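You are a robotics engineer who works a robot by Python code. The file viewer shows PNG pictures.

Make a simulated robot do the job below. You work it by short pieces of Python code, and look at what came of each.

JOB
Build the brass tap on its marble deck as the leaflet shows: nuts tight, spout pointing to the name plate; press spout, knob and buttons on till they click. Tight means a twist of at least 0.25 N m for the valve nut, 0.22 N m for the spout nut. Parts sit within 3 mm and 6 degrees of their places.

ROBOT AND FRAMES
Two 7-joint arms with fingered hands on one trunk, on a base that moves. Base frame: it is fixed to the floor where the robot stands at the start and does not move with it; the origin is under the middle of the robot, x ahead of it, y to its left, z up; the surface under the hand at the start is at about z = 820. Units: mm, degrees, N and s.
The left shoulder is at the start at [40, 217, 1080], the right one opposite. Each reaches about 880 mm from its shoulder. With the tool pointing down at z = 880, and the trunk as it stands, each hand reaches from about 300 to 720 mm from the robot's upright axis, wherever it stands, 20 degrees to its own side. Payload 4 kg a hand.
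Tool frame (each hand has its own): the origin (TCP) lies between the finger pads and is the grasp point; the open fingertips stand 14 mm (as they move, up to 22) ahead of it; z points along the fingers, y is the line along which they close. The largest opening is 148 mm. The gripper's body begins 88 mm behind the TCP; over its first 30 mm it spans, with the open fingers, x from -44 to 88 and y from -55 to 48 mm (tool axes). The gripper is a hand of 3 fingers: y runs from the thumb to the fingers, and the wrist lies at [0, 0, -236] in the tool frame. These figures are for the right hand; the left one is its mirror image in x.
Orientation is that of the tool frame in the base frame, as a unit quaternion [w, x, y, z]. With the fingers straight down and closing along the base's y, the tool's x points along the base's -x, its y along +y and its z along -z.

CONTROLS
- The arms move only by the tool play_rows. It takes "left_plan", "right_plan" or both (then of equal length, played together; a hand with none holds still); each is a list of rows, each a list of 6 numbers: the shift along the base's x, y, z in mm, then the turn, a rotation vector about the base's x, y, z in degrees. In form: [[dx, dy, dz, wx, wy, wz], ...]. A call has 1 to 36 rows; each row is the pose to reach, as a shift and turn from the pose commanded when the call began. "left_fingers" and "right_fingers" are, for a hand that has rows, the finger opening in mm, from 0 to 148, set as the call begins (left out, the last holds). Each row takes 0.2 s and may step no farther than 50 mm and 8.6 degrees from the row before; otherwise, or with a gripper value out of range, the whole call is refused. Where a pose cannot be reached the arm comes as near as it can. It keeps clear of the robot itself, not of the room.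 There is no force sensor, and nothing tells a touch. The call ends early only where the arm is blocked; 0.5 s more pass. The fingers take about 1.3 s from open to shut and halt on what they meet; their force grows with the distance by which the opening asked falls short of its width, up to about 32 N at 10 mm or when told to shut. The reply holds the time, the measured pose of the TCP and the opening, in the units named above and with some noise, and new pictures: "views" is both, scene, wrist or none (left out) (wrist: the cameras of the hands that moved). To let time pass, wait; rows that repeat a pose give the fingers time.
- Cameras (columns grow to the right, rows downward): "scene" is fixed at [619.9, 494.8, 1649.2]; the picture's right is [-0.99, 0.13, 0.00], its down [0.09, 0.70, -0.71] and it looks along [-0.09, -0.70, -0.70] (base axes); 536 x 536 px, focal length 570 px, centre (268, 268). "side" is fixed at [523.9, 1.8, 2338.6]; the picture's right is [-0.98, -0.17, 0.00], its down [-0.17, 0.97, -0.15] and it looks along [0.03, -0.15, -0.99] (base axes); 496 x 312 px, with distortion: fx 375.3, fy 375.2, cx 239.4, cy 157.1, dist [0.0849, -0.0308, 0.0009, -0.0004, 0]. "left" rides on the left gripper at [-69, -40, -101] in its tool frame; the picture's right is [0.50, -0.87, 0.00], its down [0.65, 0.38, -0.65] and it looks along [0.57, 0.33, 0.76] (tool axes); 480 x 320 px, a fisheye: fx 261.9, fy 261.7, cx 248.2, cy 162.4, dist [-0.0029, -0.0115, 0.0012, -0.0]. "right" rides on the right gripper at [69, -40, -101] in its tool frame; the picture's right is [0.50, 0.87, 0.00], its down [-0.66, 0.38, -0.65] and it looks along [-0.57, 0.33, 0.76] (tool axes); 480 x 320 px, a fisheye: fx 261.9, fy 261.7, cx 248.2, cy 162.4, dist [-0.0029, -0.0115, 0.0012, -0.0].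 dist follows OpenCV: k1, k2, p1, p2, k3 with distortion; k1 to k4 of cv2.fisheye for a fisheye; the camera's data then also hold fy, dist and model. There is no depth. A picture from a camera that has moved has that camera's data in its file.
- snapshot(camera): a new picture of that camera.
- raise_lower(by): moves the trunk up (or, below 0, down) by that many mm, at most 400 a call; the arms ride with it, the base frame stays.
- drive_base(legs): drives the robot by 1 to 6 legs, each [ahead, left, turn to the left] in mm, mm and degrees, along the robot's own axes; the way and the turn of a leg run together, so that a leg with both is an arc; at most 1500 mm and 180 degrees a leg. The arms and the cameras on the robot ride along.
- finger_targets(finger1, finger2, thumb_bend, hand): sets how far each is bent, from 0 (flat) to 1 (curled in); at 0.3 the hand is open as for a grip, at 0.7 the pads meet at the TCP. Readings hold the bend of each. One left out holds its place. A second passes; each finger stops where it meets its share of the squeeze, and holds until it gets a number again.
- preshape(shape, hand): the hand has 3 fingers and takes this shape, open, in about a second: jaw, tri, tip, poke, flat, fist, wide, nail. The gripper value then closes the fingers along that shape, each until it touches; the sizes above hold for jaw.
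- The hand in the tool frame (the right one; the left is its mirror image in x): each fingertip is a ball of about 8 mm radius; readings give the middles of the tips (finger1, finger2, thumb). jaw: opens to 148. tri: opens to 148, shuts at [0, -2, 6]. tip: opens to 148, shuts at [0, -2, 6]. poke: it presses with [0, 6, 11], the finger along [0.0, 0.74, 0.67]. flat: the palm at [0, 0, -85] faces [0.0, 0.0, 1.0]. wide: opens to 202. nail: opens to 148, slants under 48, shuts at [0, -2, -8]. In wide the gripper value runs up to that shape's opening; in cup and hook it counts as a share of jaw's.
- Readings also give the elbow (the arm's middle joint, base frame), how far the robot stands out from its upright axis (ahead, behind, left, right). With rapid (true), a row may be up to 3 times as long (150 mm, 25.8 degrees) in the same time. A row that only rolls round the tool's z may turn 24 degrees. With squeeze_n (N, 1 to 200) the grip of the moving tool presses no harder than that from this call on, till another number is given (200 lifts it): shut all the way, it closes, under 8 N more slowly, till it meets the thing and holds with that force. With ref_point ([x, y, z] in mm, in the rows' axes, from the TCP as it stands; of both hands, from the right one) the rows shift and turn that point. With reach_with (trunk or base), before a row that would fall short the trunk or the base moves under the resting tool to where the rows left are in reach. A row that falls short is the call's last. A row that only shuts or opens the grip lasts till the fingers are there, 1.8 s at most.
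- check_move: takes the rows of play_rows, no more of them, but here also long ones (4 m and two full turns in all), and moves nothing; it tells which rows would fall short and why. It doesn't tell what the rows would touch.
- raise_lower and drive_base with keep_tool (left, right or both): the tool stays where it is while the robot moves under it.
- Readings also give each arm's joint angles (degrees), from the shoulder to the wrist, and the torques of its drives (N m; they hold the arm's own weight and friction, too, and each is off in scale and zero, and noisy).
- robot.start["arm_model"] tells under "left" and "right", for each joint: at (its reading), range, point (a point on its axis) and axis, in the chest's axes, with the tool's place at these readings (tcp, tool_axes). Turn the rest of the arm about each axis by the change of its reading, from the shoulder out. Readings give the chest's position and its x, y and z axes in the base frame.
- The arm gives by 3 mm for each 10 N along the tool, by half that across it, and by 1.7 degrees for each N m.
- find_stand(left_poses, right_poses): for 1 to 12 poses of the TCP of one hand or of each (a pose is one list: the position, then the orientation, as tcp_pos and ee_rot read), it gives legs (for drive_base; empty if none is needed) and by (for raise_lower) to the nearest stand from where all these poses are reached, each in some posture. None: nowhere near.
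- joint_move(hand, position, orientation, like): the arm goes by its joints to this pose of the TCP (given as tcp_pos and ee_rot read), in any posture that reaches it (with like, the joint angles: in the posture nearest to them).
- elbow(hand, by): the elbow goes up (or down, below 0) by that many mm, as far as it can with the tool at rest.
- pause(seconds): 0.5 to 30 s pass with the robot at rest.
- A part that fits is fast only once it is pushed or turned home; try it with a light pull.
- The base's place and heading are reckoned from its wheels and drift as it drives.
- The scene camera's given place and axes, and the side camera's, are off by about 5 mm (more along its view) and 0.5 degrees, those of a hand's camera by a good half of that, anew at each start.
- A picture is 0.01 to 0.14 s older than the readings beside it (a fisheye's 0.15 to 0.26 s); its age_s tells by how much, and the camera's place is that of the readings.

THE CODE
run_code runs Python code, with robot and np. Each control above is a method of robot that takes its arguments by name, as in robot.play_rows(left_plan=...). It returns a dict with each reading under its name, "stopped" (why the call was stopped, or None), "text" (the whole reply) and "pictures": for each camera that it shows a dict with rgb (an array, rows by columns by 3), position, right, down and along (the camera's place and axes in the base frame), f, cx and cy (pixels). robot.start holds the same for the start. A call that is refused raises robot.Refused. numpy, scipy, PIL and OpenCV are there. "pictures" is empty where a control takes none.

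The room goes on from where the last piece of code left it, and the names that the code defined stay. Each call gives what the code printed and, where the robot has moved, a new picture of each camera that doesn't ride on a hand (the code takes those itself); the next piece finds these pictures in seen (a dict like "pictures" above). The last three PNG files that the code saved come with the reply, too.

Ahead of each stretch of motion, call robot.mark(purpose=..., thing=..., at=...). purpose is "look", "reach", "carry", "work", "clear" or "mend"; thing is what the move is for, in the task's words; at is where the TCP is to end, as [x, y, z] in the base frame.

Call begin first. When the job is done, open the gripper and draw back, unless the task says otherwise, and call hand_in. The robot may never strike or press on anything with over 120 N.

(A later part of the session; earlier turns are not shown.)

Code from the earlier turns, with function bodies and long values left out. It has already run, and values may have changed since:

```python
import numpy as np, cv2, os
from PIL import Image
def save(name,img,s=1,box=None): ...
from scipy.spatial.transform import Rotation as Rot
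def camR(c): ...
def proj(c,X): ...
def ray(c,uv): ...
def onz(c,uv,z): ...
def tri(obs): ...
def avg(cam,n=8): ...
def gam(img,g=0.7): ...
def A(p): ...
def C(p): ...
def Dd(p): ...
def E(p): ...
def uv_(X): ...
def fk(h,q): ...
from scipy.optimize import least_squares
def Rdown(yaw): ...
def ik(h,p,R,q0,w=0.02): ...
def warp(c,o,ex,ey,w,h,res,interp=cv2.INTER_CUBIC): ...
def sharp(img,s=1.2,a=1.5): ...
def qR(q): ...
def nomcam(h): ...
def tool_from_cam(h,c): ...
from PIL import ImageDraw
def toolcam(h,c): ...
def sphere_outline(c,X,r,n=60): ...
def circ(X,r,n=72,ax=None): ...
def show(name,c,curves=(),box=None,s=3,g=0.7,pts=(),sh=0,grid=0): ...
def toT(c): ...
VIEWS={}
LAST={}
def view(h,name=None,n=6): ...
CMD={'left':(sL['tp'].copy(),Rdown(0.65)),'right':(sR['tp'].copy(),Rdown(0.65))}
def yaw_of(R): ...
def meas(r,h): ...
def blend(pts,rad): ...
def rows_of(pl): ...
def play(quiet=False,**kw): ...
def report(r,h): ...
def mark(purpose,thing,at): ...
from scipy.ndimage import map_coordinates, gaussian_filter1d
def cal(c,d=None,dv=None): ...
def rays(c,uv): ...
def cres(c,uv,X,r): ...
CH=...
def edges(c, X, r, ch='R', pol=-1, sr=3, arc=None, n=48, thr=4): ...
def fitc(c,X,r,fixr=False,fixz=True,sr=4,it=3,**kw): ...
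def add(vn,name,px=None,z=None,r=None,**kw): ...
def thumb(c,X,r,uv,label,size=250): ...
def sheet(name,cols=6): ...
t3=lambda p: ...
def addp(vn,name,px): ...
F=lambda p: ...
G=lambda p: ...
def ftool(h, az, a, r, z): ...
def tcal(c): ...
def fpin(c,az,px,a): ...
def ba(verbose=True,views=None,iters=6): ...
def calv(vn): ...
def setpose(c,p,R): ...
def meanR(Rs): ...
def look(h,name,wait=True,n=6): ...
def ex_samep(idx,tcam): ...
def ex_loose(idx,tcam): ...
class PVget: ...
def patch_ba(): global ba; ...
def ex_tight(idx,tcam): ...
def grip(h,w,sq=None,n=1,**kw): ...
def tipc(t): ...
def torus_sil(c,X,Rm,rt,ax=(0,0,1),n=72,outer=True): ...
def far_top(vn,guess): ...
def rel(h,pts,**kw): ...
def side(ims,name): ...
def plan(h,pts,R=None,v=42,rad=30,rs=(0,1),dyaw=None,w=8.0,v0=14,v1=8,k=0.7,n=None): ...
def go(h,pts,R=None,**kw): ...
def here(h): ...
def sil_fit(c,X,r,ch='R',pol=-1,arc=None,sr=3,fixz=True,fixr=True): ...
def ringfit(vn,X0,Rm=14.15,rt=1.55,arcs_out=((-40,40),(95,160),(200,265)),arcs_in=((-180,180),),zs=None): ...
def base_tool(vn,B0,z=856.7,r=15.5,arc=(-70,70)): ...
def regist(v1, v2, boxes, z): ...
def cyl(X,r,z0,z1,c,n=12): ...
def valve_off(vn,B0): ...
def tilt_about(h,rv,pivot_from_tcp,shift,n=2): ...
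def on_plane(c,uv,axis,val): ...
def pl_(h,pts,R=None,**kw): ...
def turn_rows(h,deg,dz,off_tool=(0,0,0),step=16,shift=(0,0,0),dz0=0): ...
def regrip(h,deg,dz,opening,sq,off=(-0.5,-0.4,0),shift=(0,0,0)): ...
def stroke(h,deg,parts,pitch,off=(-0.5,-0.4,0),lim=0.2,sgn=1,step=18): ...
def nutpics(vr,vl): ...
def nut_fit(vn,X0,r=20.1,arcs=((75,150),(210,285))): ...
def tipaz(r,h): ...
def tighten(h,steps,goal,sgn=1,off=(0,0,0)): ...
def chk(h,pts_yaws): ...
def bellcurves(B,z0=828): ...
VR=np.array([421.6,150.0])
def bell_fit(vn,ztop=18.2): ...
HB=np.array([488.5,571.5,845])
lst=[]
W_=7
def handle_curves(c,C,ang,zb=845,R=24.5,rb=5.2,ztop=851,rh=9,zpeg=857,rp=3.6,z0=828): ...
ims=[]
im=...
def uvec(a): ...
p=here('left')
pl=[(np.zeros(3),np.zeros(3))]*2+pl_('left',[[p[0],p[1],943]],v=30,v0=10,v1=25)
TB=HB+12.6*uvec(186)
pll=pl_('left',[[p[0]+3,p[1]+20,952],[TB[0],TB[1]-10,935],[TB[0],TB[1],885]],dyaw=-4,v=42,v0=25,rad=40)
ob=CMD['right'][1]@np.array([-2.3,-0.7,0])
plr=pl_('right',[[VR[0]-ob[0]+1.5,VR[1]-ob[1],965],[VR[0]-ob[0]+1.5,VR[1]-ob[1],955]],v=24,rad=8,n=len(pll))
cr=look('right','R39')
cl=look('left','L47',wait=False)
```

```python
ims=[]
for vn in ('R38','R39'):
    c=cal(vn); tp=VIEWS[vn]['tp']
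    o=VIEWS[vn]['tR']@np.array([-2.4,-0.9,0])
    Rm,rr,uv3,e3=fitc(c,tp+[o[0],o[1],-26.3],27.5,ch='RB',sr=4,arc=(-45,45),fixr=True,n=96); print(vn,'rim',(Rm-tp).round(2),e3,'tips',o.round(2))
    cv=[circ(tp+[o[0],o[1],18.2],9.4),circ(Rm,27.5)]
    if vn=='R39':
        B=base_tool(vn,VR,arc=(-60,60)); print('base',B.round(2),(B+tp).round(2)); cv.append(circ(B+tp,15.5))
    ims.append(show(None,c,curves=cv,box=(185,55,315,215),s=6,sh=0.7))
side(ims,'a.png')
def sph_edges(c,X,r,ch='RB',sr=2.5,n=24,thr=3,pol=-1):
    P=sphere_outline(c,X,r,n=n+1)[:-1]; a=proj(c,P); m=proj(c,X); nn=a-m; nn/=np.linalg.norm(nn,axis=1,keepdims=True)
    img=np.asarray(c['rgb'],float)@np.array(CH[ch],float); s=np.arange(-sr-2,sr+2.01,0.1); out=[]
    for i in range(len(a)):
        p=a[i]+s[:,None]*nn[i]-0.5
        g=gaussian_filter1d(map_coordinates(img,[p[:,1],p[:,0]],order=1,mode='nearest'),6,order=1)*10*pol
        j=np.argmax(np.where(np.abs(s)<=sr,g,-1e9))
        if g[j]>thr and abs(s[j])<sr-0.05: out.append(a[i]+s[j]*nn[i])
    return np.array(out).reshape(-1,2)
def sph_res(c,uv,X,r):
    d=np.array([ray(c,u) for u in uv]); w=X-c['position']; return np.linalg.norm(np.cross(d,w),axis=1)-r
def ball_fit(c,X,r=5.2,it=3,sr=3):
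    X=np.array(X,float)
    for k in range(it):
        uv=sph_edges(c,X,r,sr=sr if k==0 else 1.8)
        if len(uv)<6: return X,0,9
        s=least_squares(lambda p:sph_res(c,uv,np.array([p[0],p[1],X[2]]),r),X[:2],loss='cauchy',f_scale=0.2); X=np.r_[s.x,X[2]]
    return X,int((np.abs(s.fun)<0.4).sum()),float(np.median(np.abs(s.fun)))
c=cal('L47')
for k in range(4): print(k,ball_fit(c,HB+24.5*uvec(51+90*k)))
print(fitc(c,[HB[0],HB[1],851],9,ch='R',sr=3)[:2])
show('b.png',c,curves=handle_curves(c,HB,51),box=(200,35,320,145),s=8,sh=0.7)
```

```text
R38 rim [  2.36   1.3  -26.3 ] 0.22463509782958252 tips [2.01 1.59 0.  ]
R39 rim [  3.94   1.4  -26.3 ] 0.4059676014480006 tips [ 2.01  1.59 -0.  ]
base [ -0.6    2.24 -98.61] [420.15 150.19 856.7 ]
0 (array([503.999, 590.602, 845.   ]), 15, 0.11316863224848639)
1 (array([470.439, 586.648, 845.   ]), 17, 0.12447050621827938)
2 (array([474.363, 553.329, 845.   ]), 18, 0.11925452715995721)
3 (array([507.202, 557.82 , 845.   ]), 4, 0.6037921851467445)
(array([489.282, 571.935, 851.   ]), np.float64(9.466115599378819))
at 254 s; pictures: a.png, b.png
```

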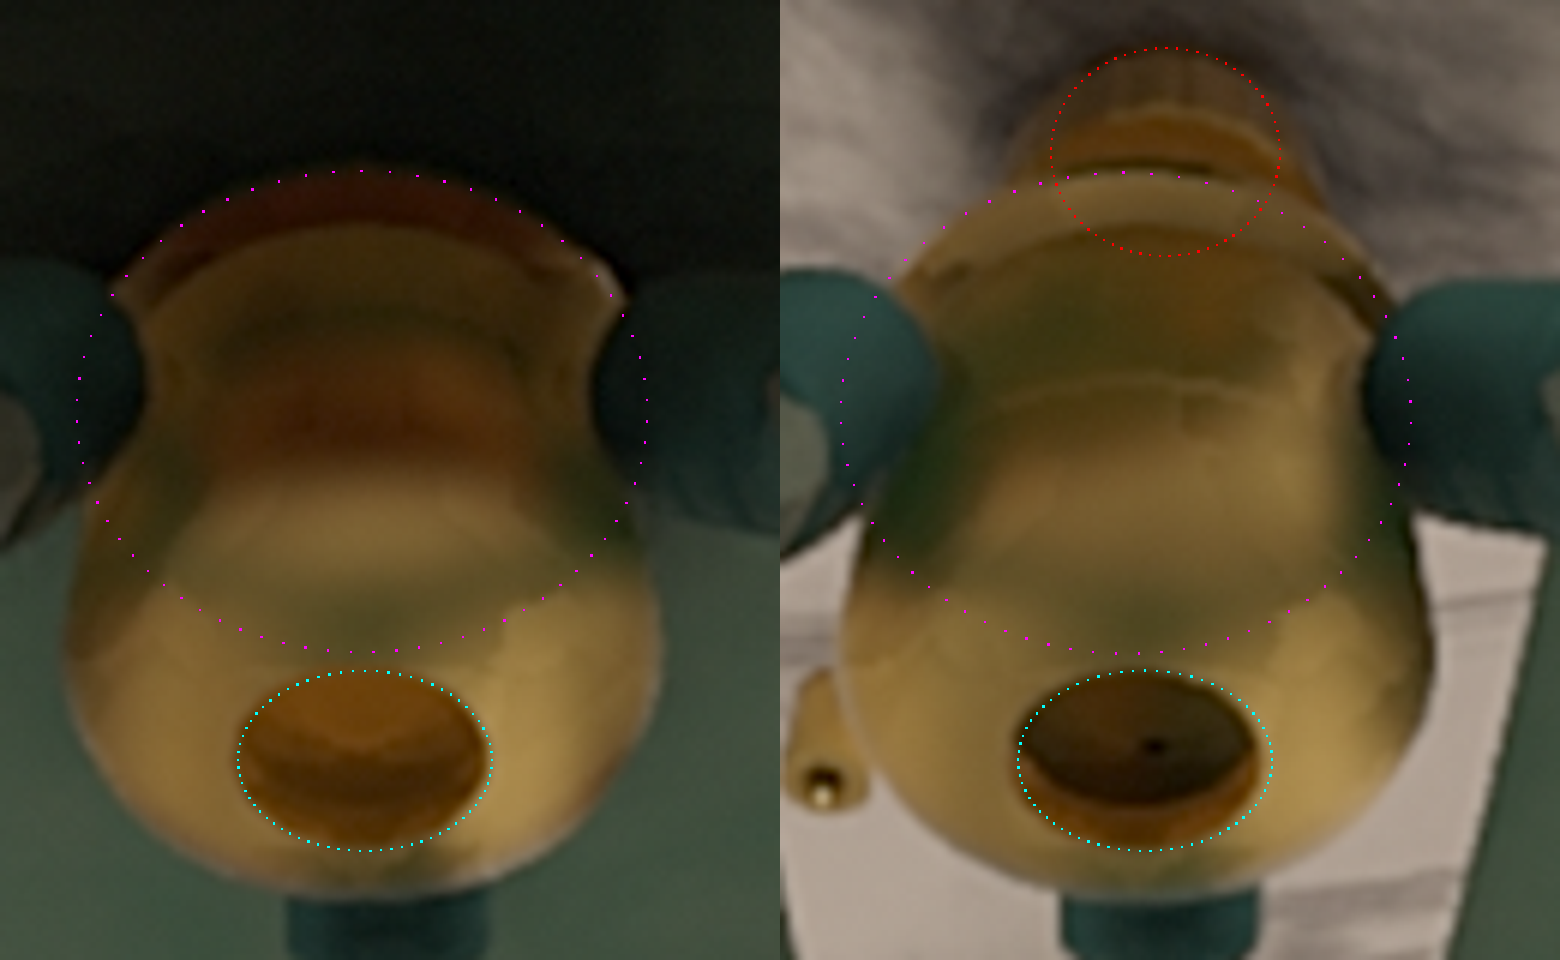

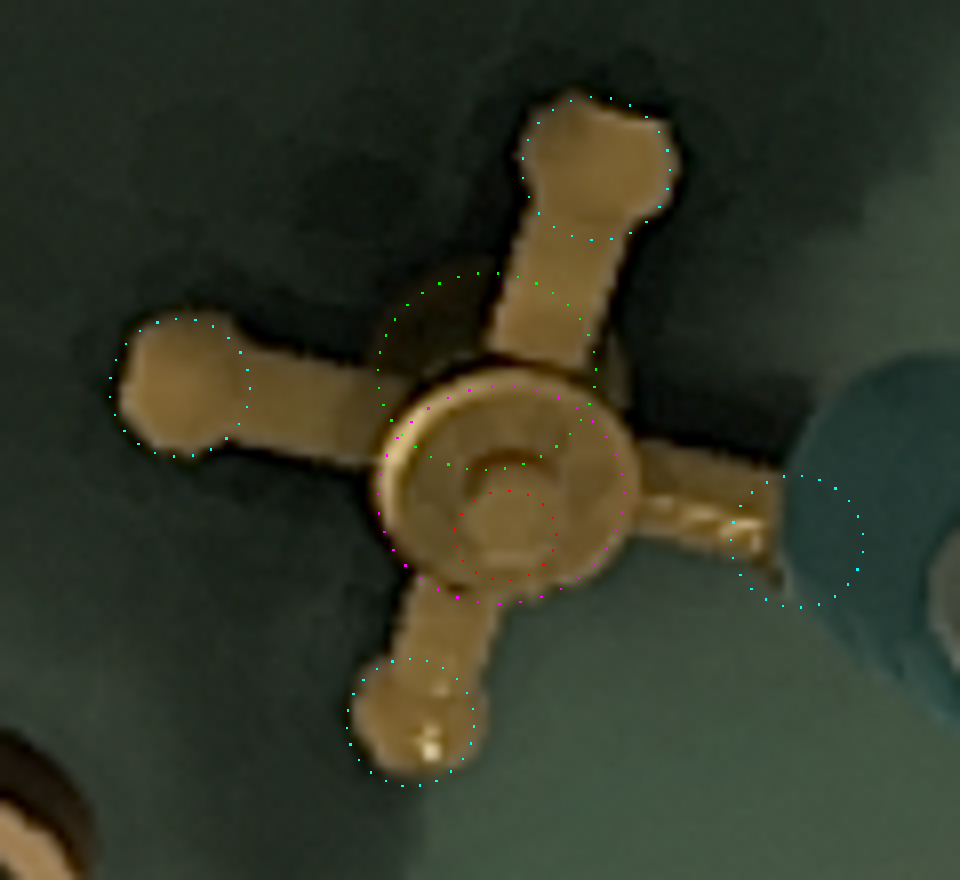

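```python
HB=np.array([489.2,572.0,845]); TB=HB+12.3*uvec(186.5)+[0,0,6]
dl=TB-VIEWS['L47']['tp']+[0.4,0,0.3]; print(dl)
pR=here('right')
plr=pl_('right',[pR+[-2.3,0.7,-12],pR+[-2.3,0.7,-60]],v=16,v0=10,v1=5,rad=5)
pll=pl_('left',[here('left')+dl],v=16,v0=10,v1=5,n=len(plr))
r=play(left=pll,right=plr)
cr=look('right','R40'); cl=look('left','L48',wait=False)
c=cal(cr); tp=cr['tp']
i1=show(None,c,curves=[circ(tp+[2.3,1.5,18.2],9.4),circ([tp[0]+2.3,tp[1]+1.5,920],4),circ(tp+[2.3,1.4,-26.3],27.5)],box=(185,55,315,215),s=5,sh=0.7)
c=cal(cl)
i2=show(None,c,curves=handle_curves(c,HB,51.5,R=23.8),box=(160,55,360,215),s=5,sh=0.7)
side([i1,i2],'a.png')
for k in range(4): print(k,ball_fit(c,HB+23.8*uvec(51.5+90*k)))
print(fitc(c,[HB[0],HB[1],851],9.3,ch='R',sr=3)[:2])
```

```text
[  1.19    0.974 -33.992]
t=255.8 left p=[476.1 572.2 850.8] err=[-0.4 -0.6  0.6] yaw=96.3 rerr=[-0.22  0.05  0.25] w=59.2 q=[83.9, 55.7, -81.0, 111.5, -130.6, 116.3, 22.3]
   tips=[[-32.5, 19.1, 6.1], [34.0, 19.0, 6.1], [0.3, -38.3, 6.1]] tq=[14.37, 1.25, 8.03, 0.07, -0.09, 0.0, 0.19]
t=255.8 right p=[417.5 149.5 896.1] err=[-2.7 -0.1  2.5] yaw=58.9 rerr=[ 0.06  0.1  -0.13] w=43.3 q=[89.6, 35.7, -79.6, 124.5, -126.7, 122.0, 78.8]
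   tips=[[22.8, 12.8, 5.2], [-27.1, 15.1, 5.8], [0.1, -30.1, 6.6]] tq=[16.3, -0.54, 6.16, -0.73, -0.08, -0.04, -0.01]
R40 tcp [417.56 150.92 895.63] err [-2.66  1.33  2.03] rerr [ 0.06  0.09 -0.15] read-cam [ 1.99 -0.99  1.12] w 43.3
L48 tcp [476.23 571.02 850.42] err [-0.23 -1.74  0.22] rerr [-0.31  0.09  0.25] read-cam [-0.26  1.11  0.63] w 59.2
0 (array([503.142, 590.78 , 845.   ]), 13, 0.17439365682782704)
1 (array([469.818, 586.913, 845.   ]), 18, 0.15095004834988668)
2 (array([473.707, 553.487, 845.   ]), 18, 0.07182746396886497)
3 (array([507.707, 557.475, 845.   ]), 19, 0.03907331137412928)
(array([488.634, 572.167, 851.   ]), np.float64(9.346429333991123))
at 256 s; pictures: scene, side, a.png
```

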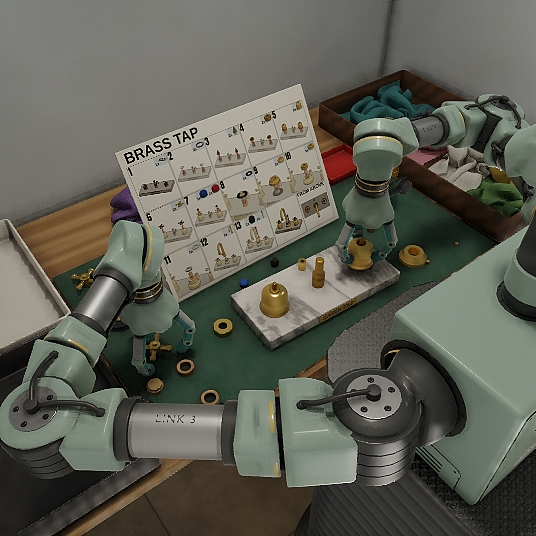

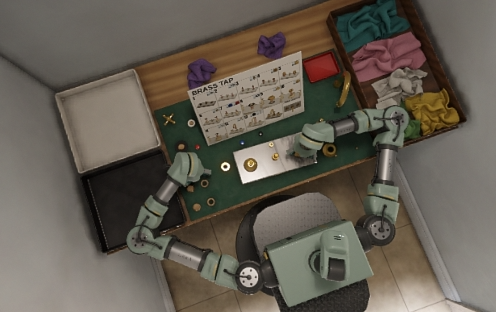

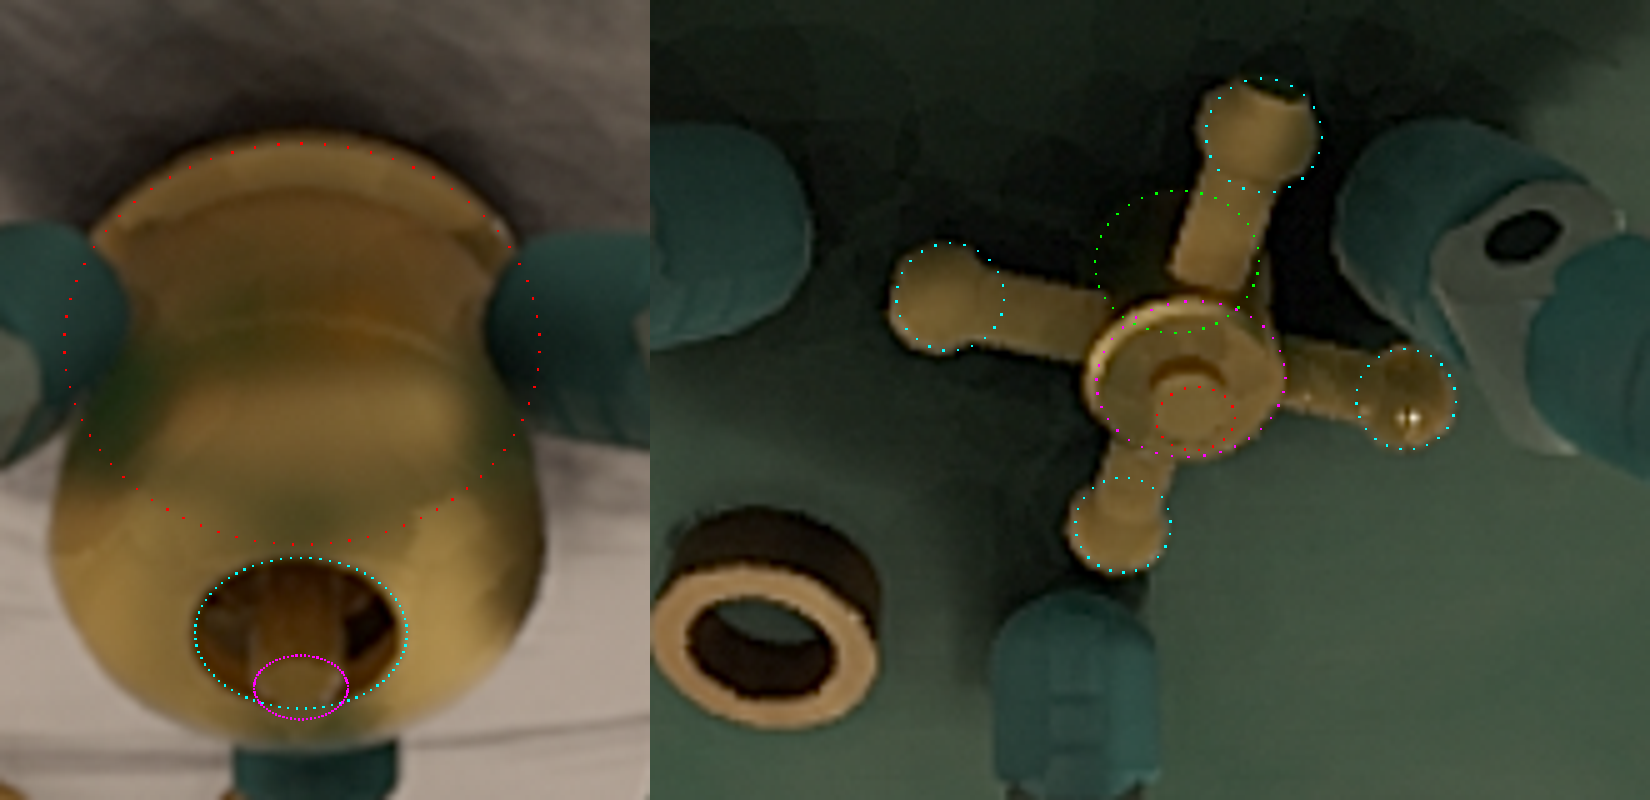

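```python
pR=here('right')
plr=pl_('right',[pR+[0.3,-1.6,-2],pR+[0.3,-1.6,-11.0]],v=4,v0=4,v1=3,rad=1)
r=play(left=[(np.zeros(3),np.zeros(3))],right=plr,left_fingers=0,squeeze_n=9)
cr=look('right','R41'); cl=look('left','L49',wait=False)
print(LAST['r']['left_fingertips'],LAST['r']['right_joint torques'])
c=cal(cr); tp=cr['tp']
i1=show(None,c,curves=[circ(tp+[2.3,1.5,18.2],9.4),circ([tp[0]+2.3,tp[1]+1.5,920],4),circ(tp+[2.3,1.4,-26.3],27.5)],box=(185,55,315,215),s=5,sh=0.7)
c=cal(cl)
i2=show(None,c,curves=handle_curves(c,[488.6,572.15],51.5,R=23.8),box=(160,55,360,215),s=5,sh=0.7)
side([i1,i2],'a.png')
for k in range(4): print(k,ball_fit(c,HB+23.8*uvec(51.5+90*k)))
print(fitc(c,[HB[0],HB[1],851],9.3,ch='R',sr=3)[:2])
```

```text
t=257.6 left p=[476.  572.2 850.7] err=[-0.5 -0.5  0.5] yaw=96.3 rerr=[-0.22  0.05  0.25] w=39.4 q=[83.9, 55.7, -81.0, 111.4, -130.6, 116.3, 22.3]
   tips=[[-22.8, 12.8, 6.3], [23.0, 13.9, 4.8], [0.9, -28.5, 5.7]] tq=[14.33, 0.87, 8.1, -0.31, -0.13, -0.02, 0.19]
t=257.6 right p=[417.9 146.6 885.1] err=[-2.6 -1.4  2.5] yaw=58.9 rerr=[ 0.16  0.04 -0.13] w=43.0 q=[88.4, 36.1, -80.2, 124.8, -127.7, 121.1, 79.1]
   tips=[[22.8, 12.8, 5.2], [-27.1, 15.1, 5.8], [0.1, -30.1, 6.6]] tq=[15.32, -0.01, 5.92, -0.67, -0.03, -0.02, -0.03]
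R41 tcp [418.81 148.13 885.37] err [-1.71  0.14  2.77] rerr [ 0.19  0.02 -0.14] read-cam [ 0.9  -1.32 -0.12] w 43.0
L49 tcp [476.14 571.01 850.23] err [-0.32 -1.75  0.02] rerr [-0.31  0.09  0.25] read-cam [-0.2   0.97  0.62] w 39.4
[[-22.8, 12.8, 6.3], [22.7, 14.8, 5.7], [0.9, -28.5, 5.7]] [15.34, -0.32, 5.45, -0.75, 0.09, -0.01, -0.07]
0 (array([504.335, 590.96 , 845.   ]), 13, 0.12530382784771898)
1 (array([470.645, 586.732, 845.   ]), 14, 0.13485223367255372)
2 (array([474.352, 553.146, 845.   ]), 18, 0.11354988459786686)
3 (array([506.588, 560.284, 845.   ]), 6, 0.24160709252948775)
(array([489.41 , 572.034, 851.   ]), np.float64(9.418925139002566))
at 258 s; pictures: scene, side, a.png
```

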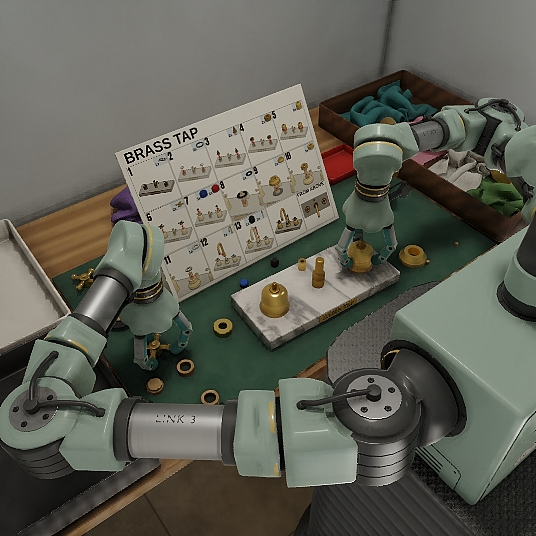

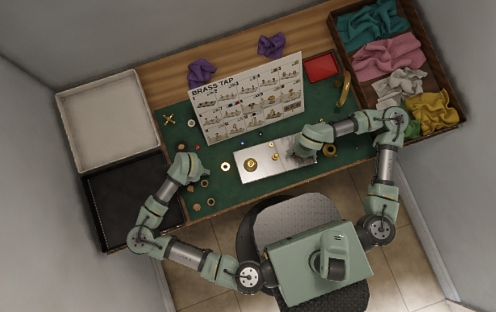

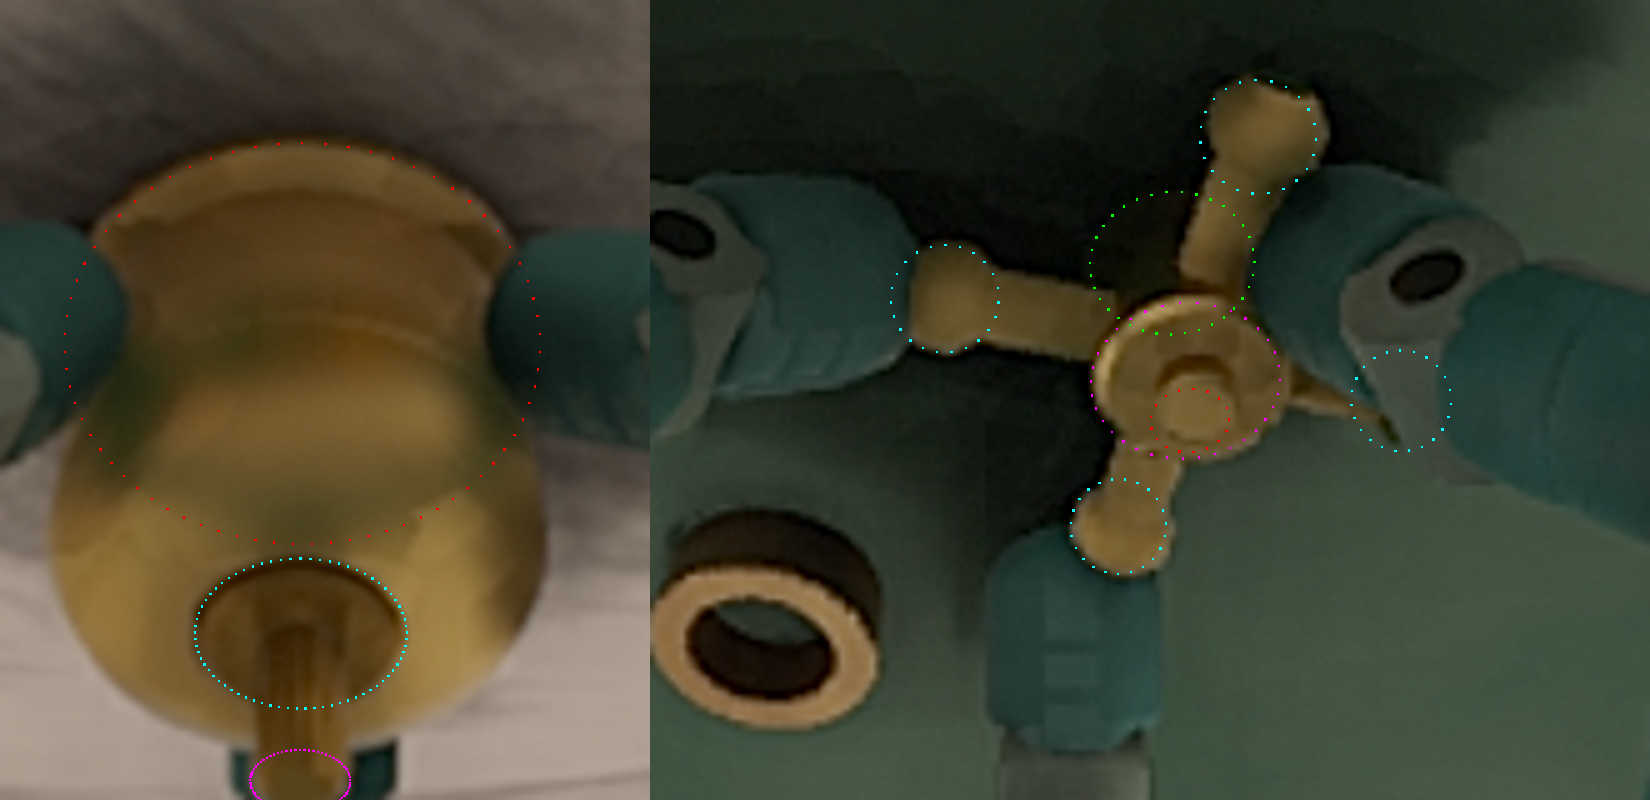

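```python
mark('clear','right bell',[400,-115,960])
p=here('right')
pl=[(np.zeros(3),np.zeros(3))]*2+pl_('right',[[p[0],p[1],943]],v=30,v0=10,v1=25)
r=play(right=pl,right_fingers=60,quiet=True)
DA=-2.8
yawH=96.3+(90+DA-51.5); dy=yawH-96.3; print(yawH)
oh=Rot.from_euler('z',dy,degrees=True).as_matrix()@np.array([13.27,1.02,0])
T1=np.array([VR[0],VR[1],0])-oh
mark('carry','cross handle',[T1[0],T1[1],927])
pL=here('left')
pll=pl_('left',[[pL[0],pL[1],900],[465,500,968],[T1[0],T1[1]+10,972],[T1[0],T1[1],960]],dyaw=dy,rs=(0.15,0.85),v=42,v0=10,v1=8,rad=35)
plr=pl_('right',[[p[0]-2,p[1]-20,955],[400,-115,960]],dyaw=11,v=40,v0=25,rad=25)
print(len(pll),len(plr))
r=play(left=pll,right=plr)
cl=look('left','L50'); cr=look('right','R42',wait=False)
print(LAST['r']['left_fingertips'])
side([show(None,cal(cl),curves=[circ([*VR,904.2],9.4),circ([*VR,920],4)],s=2),show(None,cal(cr),curves=[circ([*VR,920],4)],s=2)],'a.png')
```

```text
132.0
16 9
t=265.7 left p=[410.6 141.5 959.4] err=[-0.1 -1.5  0.2] yaw=131.9 rerr=[0.22 0.14 0.16] w=39.9 q=[95.3, -8.8, -74.5, 89.1, -133.7, 132.6, 91.7]
   tips=[[-21.8, 12.1, 6.5], [23.0, 12.6, 4.9], [0.9, -28.5, 5.7]] tq=[17.77, 1.71, 8.22, -0.25, 0.04, 0.16, 0.11]
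t=265.7 right p=[ 398.  -115.8  958.4] err=[-3.2 -1.3 -0.2] yaw=69.7 rerr=[ 0.14  0.31 -0.35] w=59.3 q=[108.7, 75.3, -89.2, 118.2, -124.4, 131.3, 17.5]
   tips=[[33.4, 18.1, 5.7], [-33.2, 18.6, 5.8], [0.0, -38.1, 6.1]] tq=[9.71, -4.64, 6.02, -1.46, 0.07, 0.03, -0.02]
L50 tcp [411.24 141.13 960.29] err [ 0.52 -1.9   1.09] rerr [0.21 0.12 0.15] read-cam [-1.02  1.11 -0.99] w 39.9
R42 tcp [ 399.09 -114.98  960.22] err [-2.11 -0.48  1.62] rerr [ 0.26  0.27 -0.26] read-cam [ 0.51  0.47 -2.37] w 59.3
[[-21.8, 12.1, 6.5], [23.0, 12.6, 4.9], [0.9, -28.5, 5.7]]
at 266 s; pictures: scene, side, a.png
```

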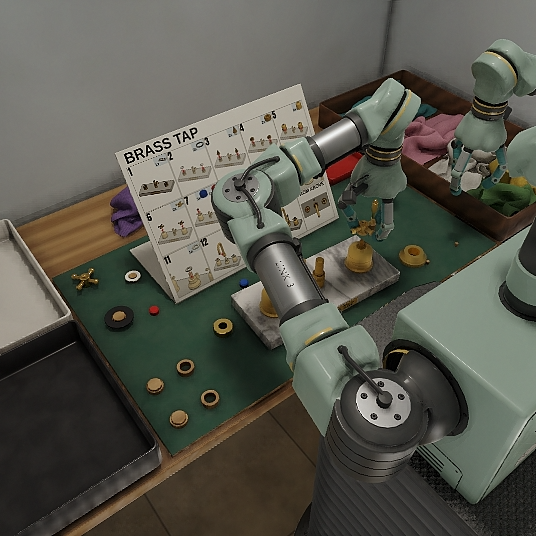

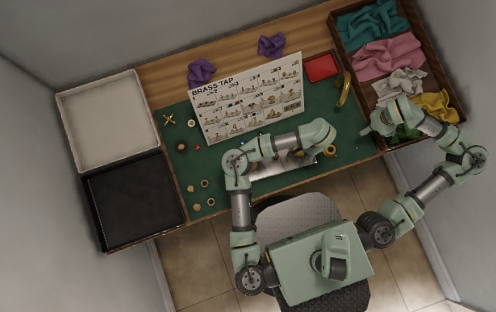

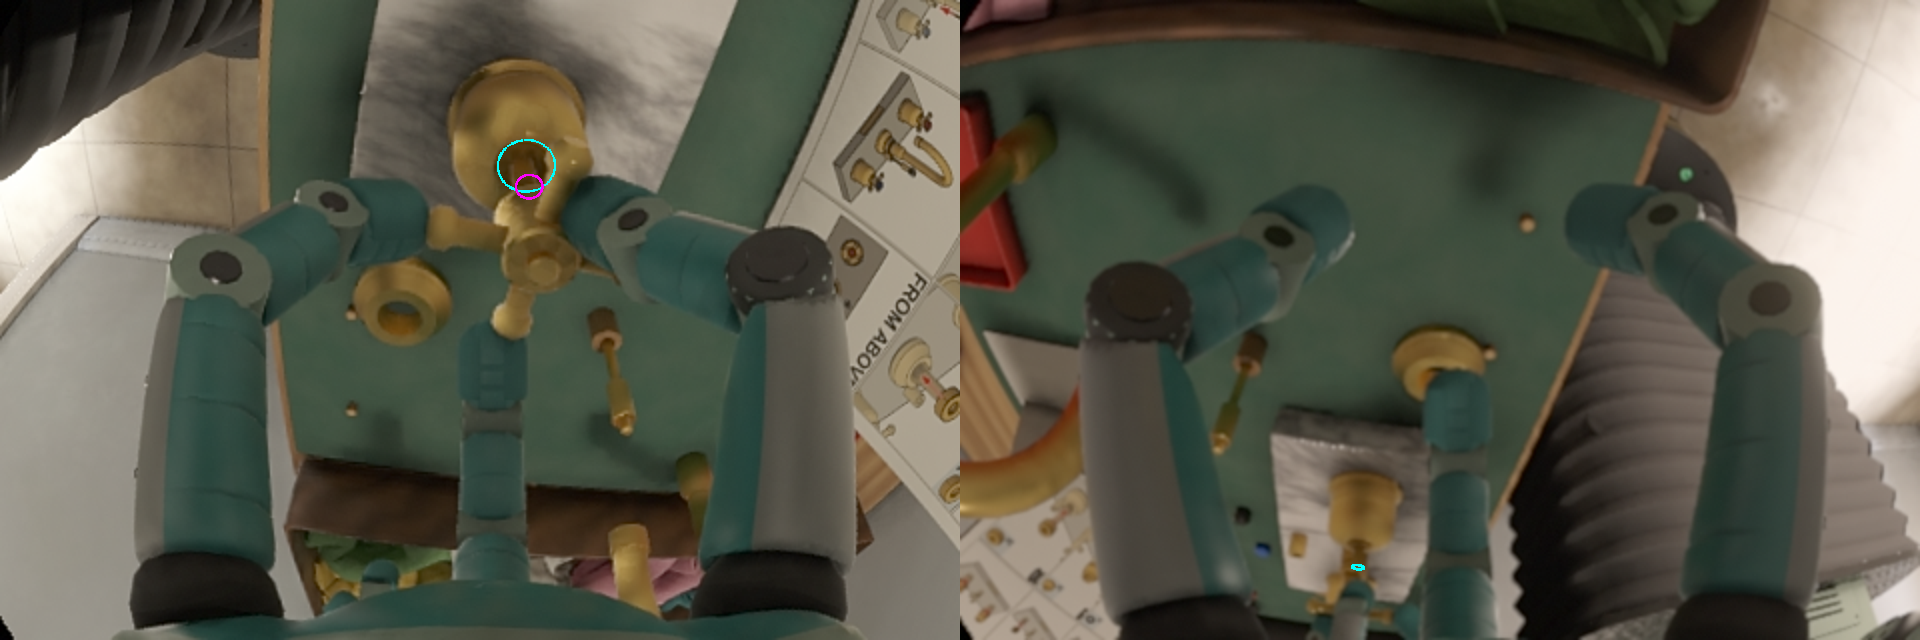

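```python
def handle_model(c,C,Rh,R=23.8,rb=5.2):
    # C: crossing of the arms, Rh: handle axes (x along ball 0, z up)
    balls=[C+R*(np.cos(k*np.pi/2)*Rh[:,0]+np.sin(k*np.pi/2)*Rh[:,1]) for k in range(4)]
    az=Rh[:,2]
    return [np.vstack([sphere_outline(c,b,rb,n=24) for b in balls]),circ(C+6*az,9.4,36,ax=az),circ(C+10*az,3.6,18,ax=az),circ(C-17*az,9.4,36,ax=az)]
v0=VIEWS['L49']; C0=np.array([489.4,572.05,845]); Rh0=Rot.from_euler('z',51.5,degrees=True).as_matrix()
Ct=v0['tR'].T@(C0-v0['tp']); Rt=v0['tR'].T@Rh0
v=VIEWS['L50']; C=v['tp']+v['tR']@Ct; Rh=v['tR']@Rt
c=cal('L50')
show('a.png',c,curves=handle_model(c,C,Rh),box=(200,55,330,185),s=8,sh=0.7)
s=view('scene','S8'); c=cal('S8'); uv=proj(c,C)
i1=show(None,c,curves=handle_model(c,C,Rh)+[circ([*VR,920],4)],box=(uv[0]-25,uv[1]-22,uv[0]+25,uv[1]+35),s=14,sh=0.7)
c=cal('R42'); uv=proj(c,C)
i2=show(None,c,curves=handle_model(c,C,Rh)+[circ([*VR,920],4)],box=(uv[0]-32,uv[1]-45,uv[0]+32,uv[1]+16),s=13,sh=0.7)
side([i1,i2],'b.png')
```

```text
at 266 s; pictures: a.png, b.png
```

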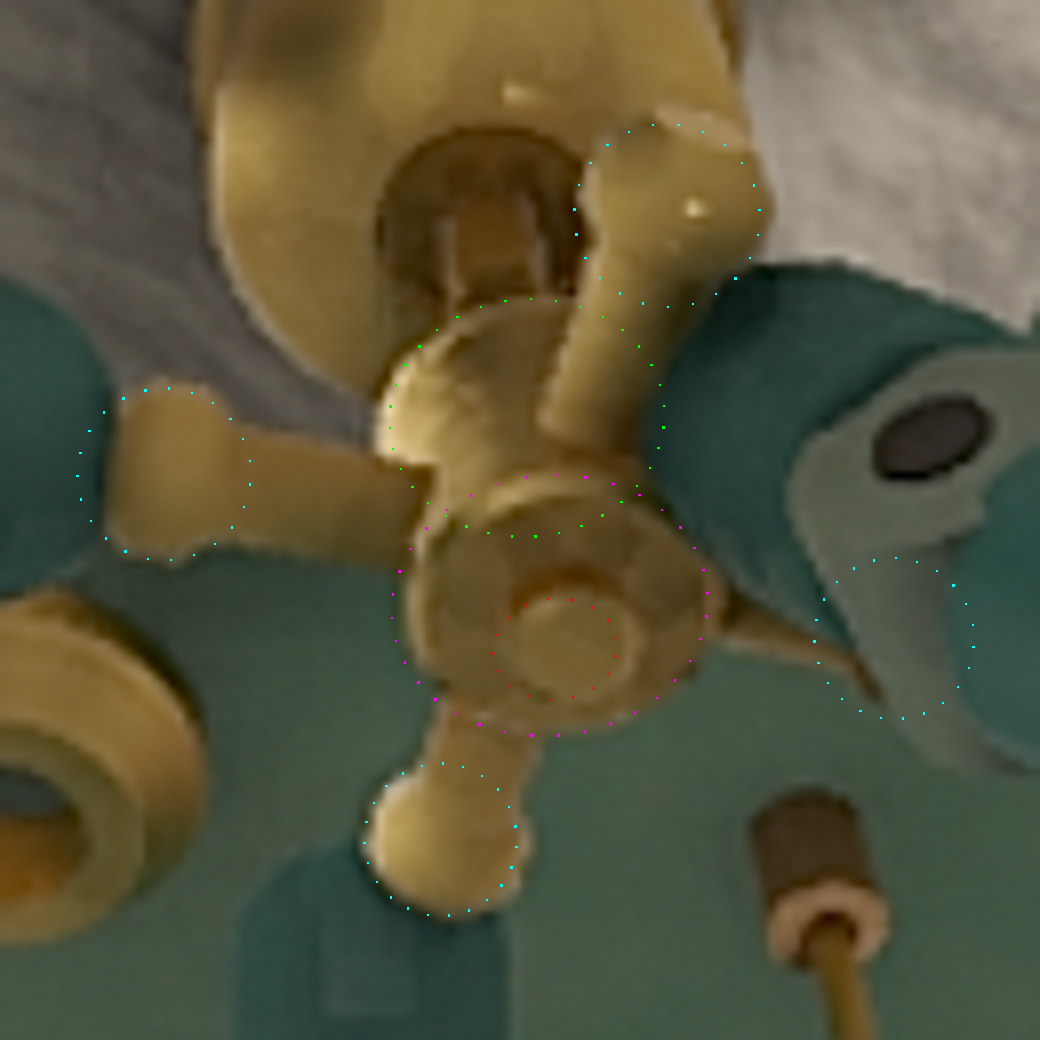

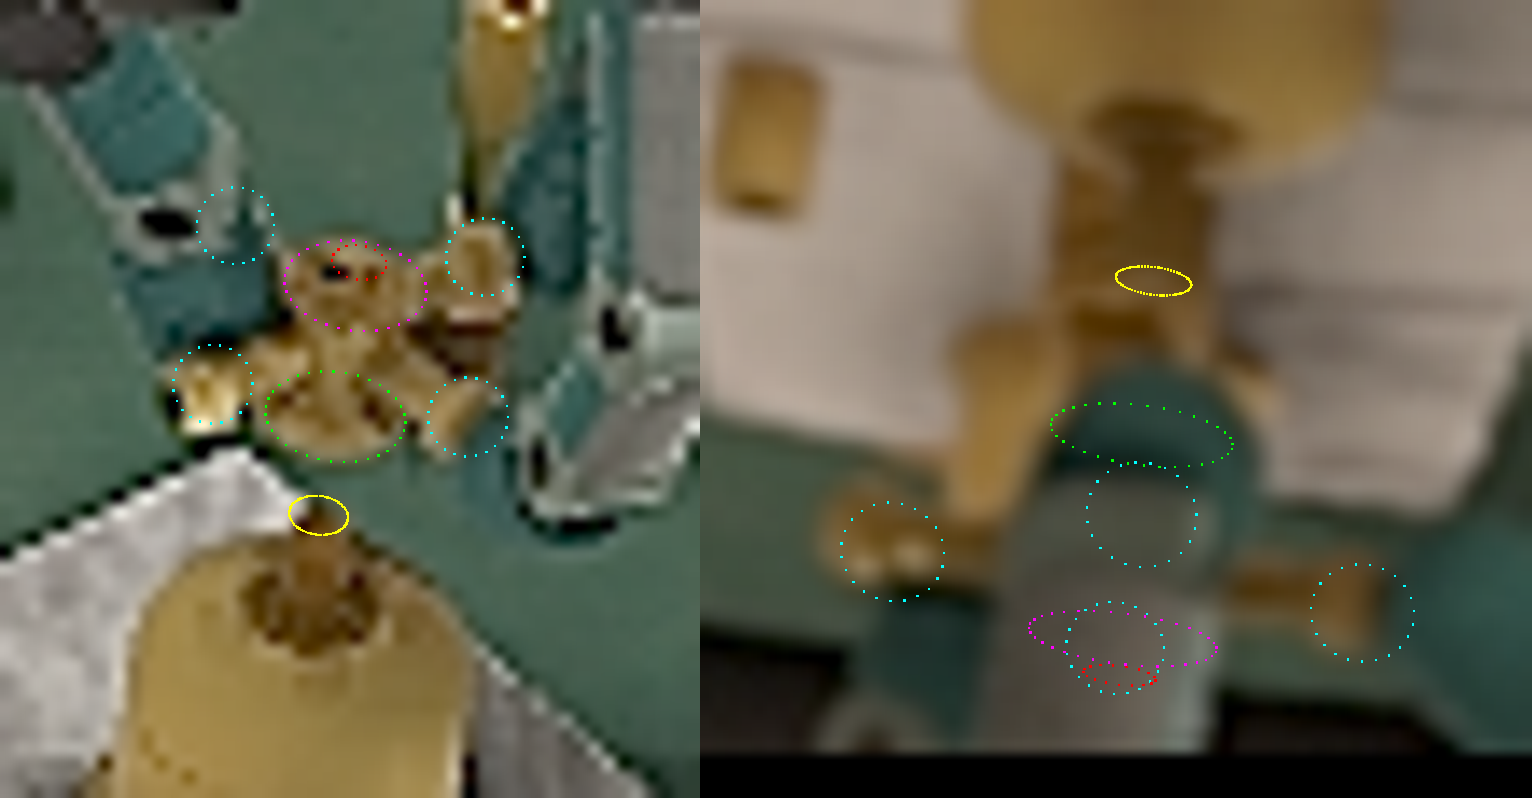

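```python
ims=[]
for vn,Cc in (('L48',np.array([488.6,572.15])),('L49',np.array([489.4,572.05]))):
    c=cal(vn)
    ims.append(show(None,c,curves=[circ([*Cc,830],10.5),circ([*Cc,851],9.4)],box=(235,80,300,155),s=9,sh=0.7,g=0.4))
c=cal('L50'); ims.append(show(None,c,curves=[circ(C-[0,0,15],10.5),circ(C+[0,0,6],9.4)],box=(235,80,300,155),s=9,sh=0.7,g=0.8))
side(ims,'a.png')
tp=VIEWS['L50']['tp']
print('pred',(C-tp).round(2))
X,r_,uv,e=fitc(c,C+[0,0,6],9.4,ch='RB',sr=3,pol=-1,fixr=True,arc=(60,300)); print('top',(X-tp).round(2),len(uv),e)
X,r_,uv,e=fitc(c,C+[0,0,6],9.4,ch='R',sr=3,pol=-1); print('top',(X-tp).round(2),r_,len(uv),e)
for k in range(3): 
    b=C+23.8*(np.cos(k*np.pi/2)*Rh[:,0]+np.sin(k*np.pi/2)*Rh[:,1]); X,n_,e=ball_fit(c,b); print(k,(X-b).round(2),n_,round(e,2))
X,r_,uv,e=fitc(c,[*VR,904.2],9.4,ch='R',sr=3,pol=1,arc=(-60,110),fixr=True); print('bell hole',(X-tp).round(2),X.round(2),len(uv),e)
X,r_,uv,e=fitc(c,[*VR,859.7],27.5,ch='RB',sr=3,arc=(-60,60),fixr=True,n=96); print('bell rim',(X-tp).round(2),X.round(2),len(uv),e)
```

```text
pred [10.16  8.61 -5.19]
top [10.78  9.    0.81] 23 0.1882235455347175
top [10.78  8.94  0.81] 9.396451036045422 26 0.2900299311349816
0 [0.3  1.24 0.  ] 11 0.14
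1 [0.42 0.25 0.  ] 13 0.13
2 [0.68 0.23 0.  ] 18 0.13
bell hole [  9.04   8.34 -56.09] [420.28 149.47 904.2 ] 23 0.20505724617368662
bell rim [   8.88    8.47 -100.59] [420.13 149.6  859.7 ] 33 0.23751431607730852
at 266 s; pictures: a.png
```

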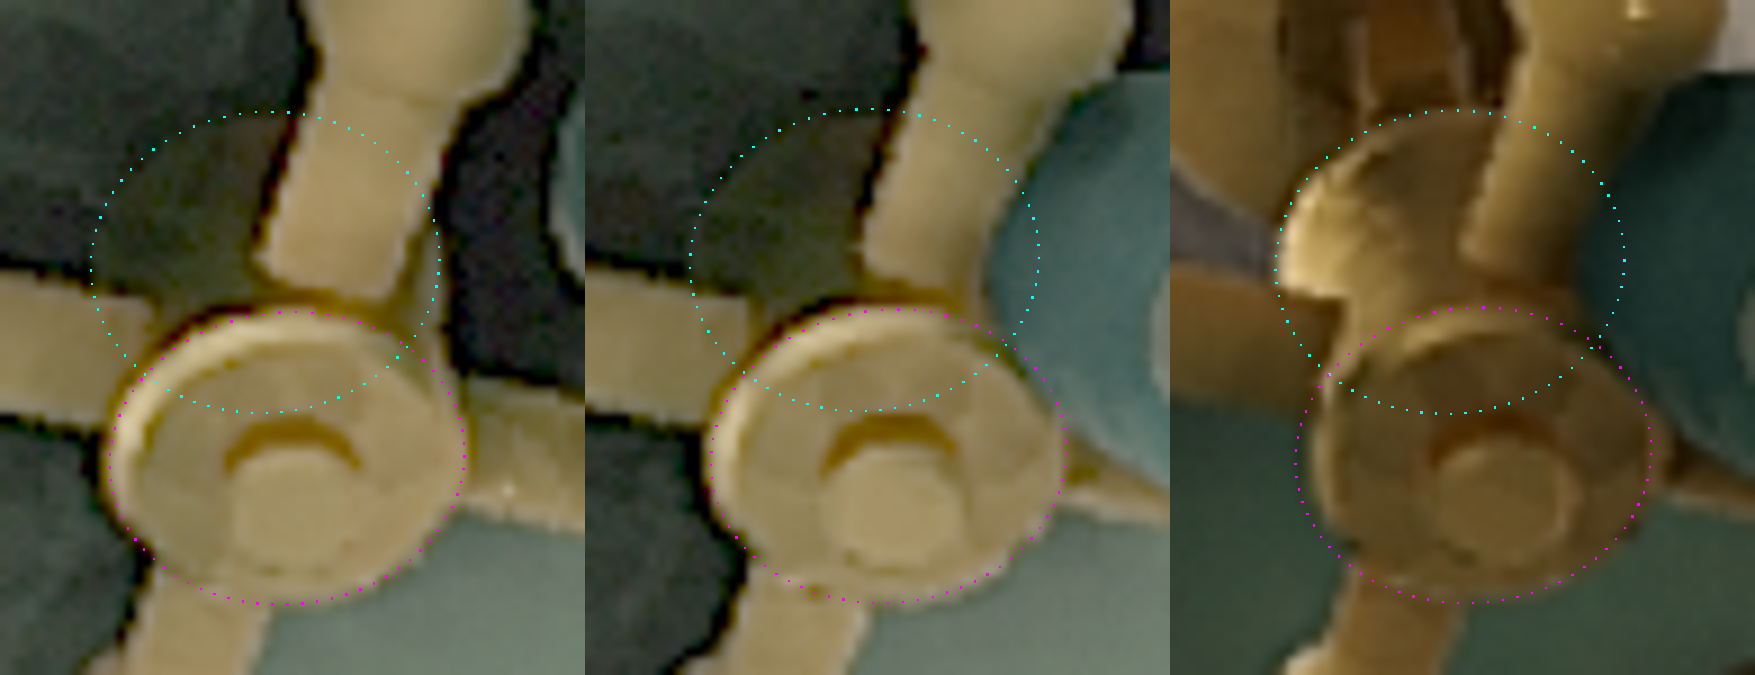

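```python
pl=tilt_about('left',np.radians(2.0)*np.array([0.67,-0.74,0]),[10.2,8.6,-22.2],[-0.5,-0.15,-16],n=3)
r=play(left=pl)
cl=look('left','L51'); tp=cl['tp']; c=cal(cl)
v=VIEWS['L50']; Rh=Rot.from_rotvec(np.radians(2.2)*np.array([-0.67,0.74,0])).as_matrix()@(v['tR']@Rt); C=v['tp']+np.array([10.2,8.6,-22.2])+17*Rh[:,2]
Ct=v['tR'].T@(C-v['tp']); Rt=v['tR'].T@Rh
C=tp+cl['tR']@Ct; Rh=cl['tR']@Rt; F=C-17*Rh[:,2]; print('foot',(F-tp).round(2),F.round(2))
X,r_,uv,e=fitc(c,[*VR,904.2],9.4,ch='R',sr=3,pol=1,arc=(-60,110),fixr=True); print('bell hole',(X-tp).round(2),X.round(2),len(uv),e)
X2,r_,uv,e=fitc(c,[*VR,859.7],27.5,ch='RB',sr=3,arc=(-60,60),fixr=True,n=96); print('bell rim',(X2-tp).round(2),X2.round(2),len(uv),e)
show('a.png',c,curves=handle_model(c,C,Rh)+[circ([F[0],F[1],904.2],9.4),circ([F[0],F[1],903],4,24)],box=(215,60,315,160),s=9,sh=0.7)
s=view('scene','S9'); c=cal('S9'); uv=proj(c,C)
show('b.png',c,curves=handle_model(c,C,Rh)+[circ([F[0],F[1],904.2],9.4)],box=(uv[0]-25,uv[1]-22,uv[0]+25,uv[1]+35),s=14,sh=0.7)
```

```text
t=267.4 left p=[410.8 141.3 943.2] err=[ 1.2 -1.1  0.5] yaw=131.9 rerr=[0.29 0.15 0.16] w=39.9 q=[94.4, -9.3, -76.4, 90.1, -135.2, 131.9, 93.2]
   tips=[[-21.8, 12.1, 6.5], [24.7, 12.9, 4.4], [0.9, -28.5, 5.7]] tq=[16.64, 1.49, 8.08, -0.33, -0.11, 0.02, 0.19]
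L51 tcp [411.23 140.92 943.34] err [ 1.58 -1.45  0.62] rerr [0.2  0.11 0.27] read-cam [-0.48  0.01 -0.24] w 39.9
foot [ 10.75   9.13 -21.72] [421.98 150.05 921.62]
bell hole [  9.67   9.12 -39.14] [420.9  150.03 904.2 ] 19 0.3331597549686303
bell rim [  9.33   8.86 -83.64] [420.56 149.78 859.7 ] 31 0.2603017144902262
at 268 s; pictures: scene, side, a.png, b.png
```

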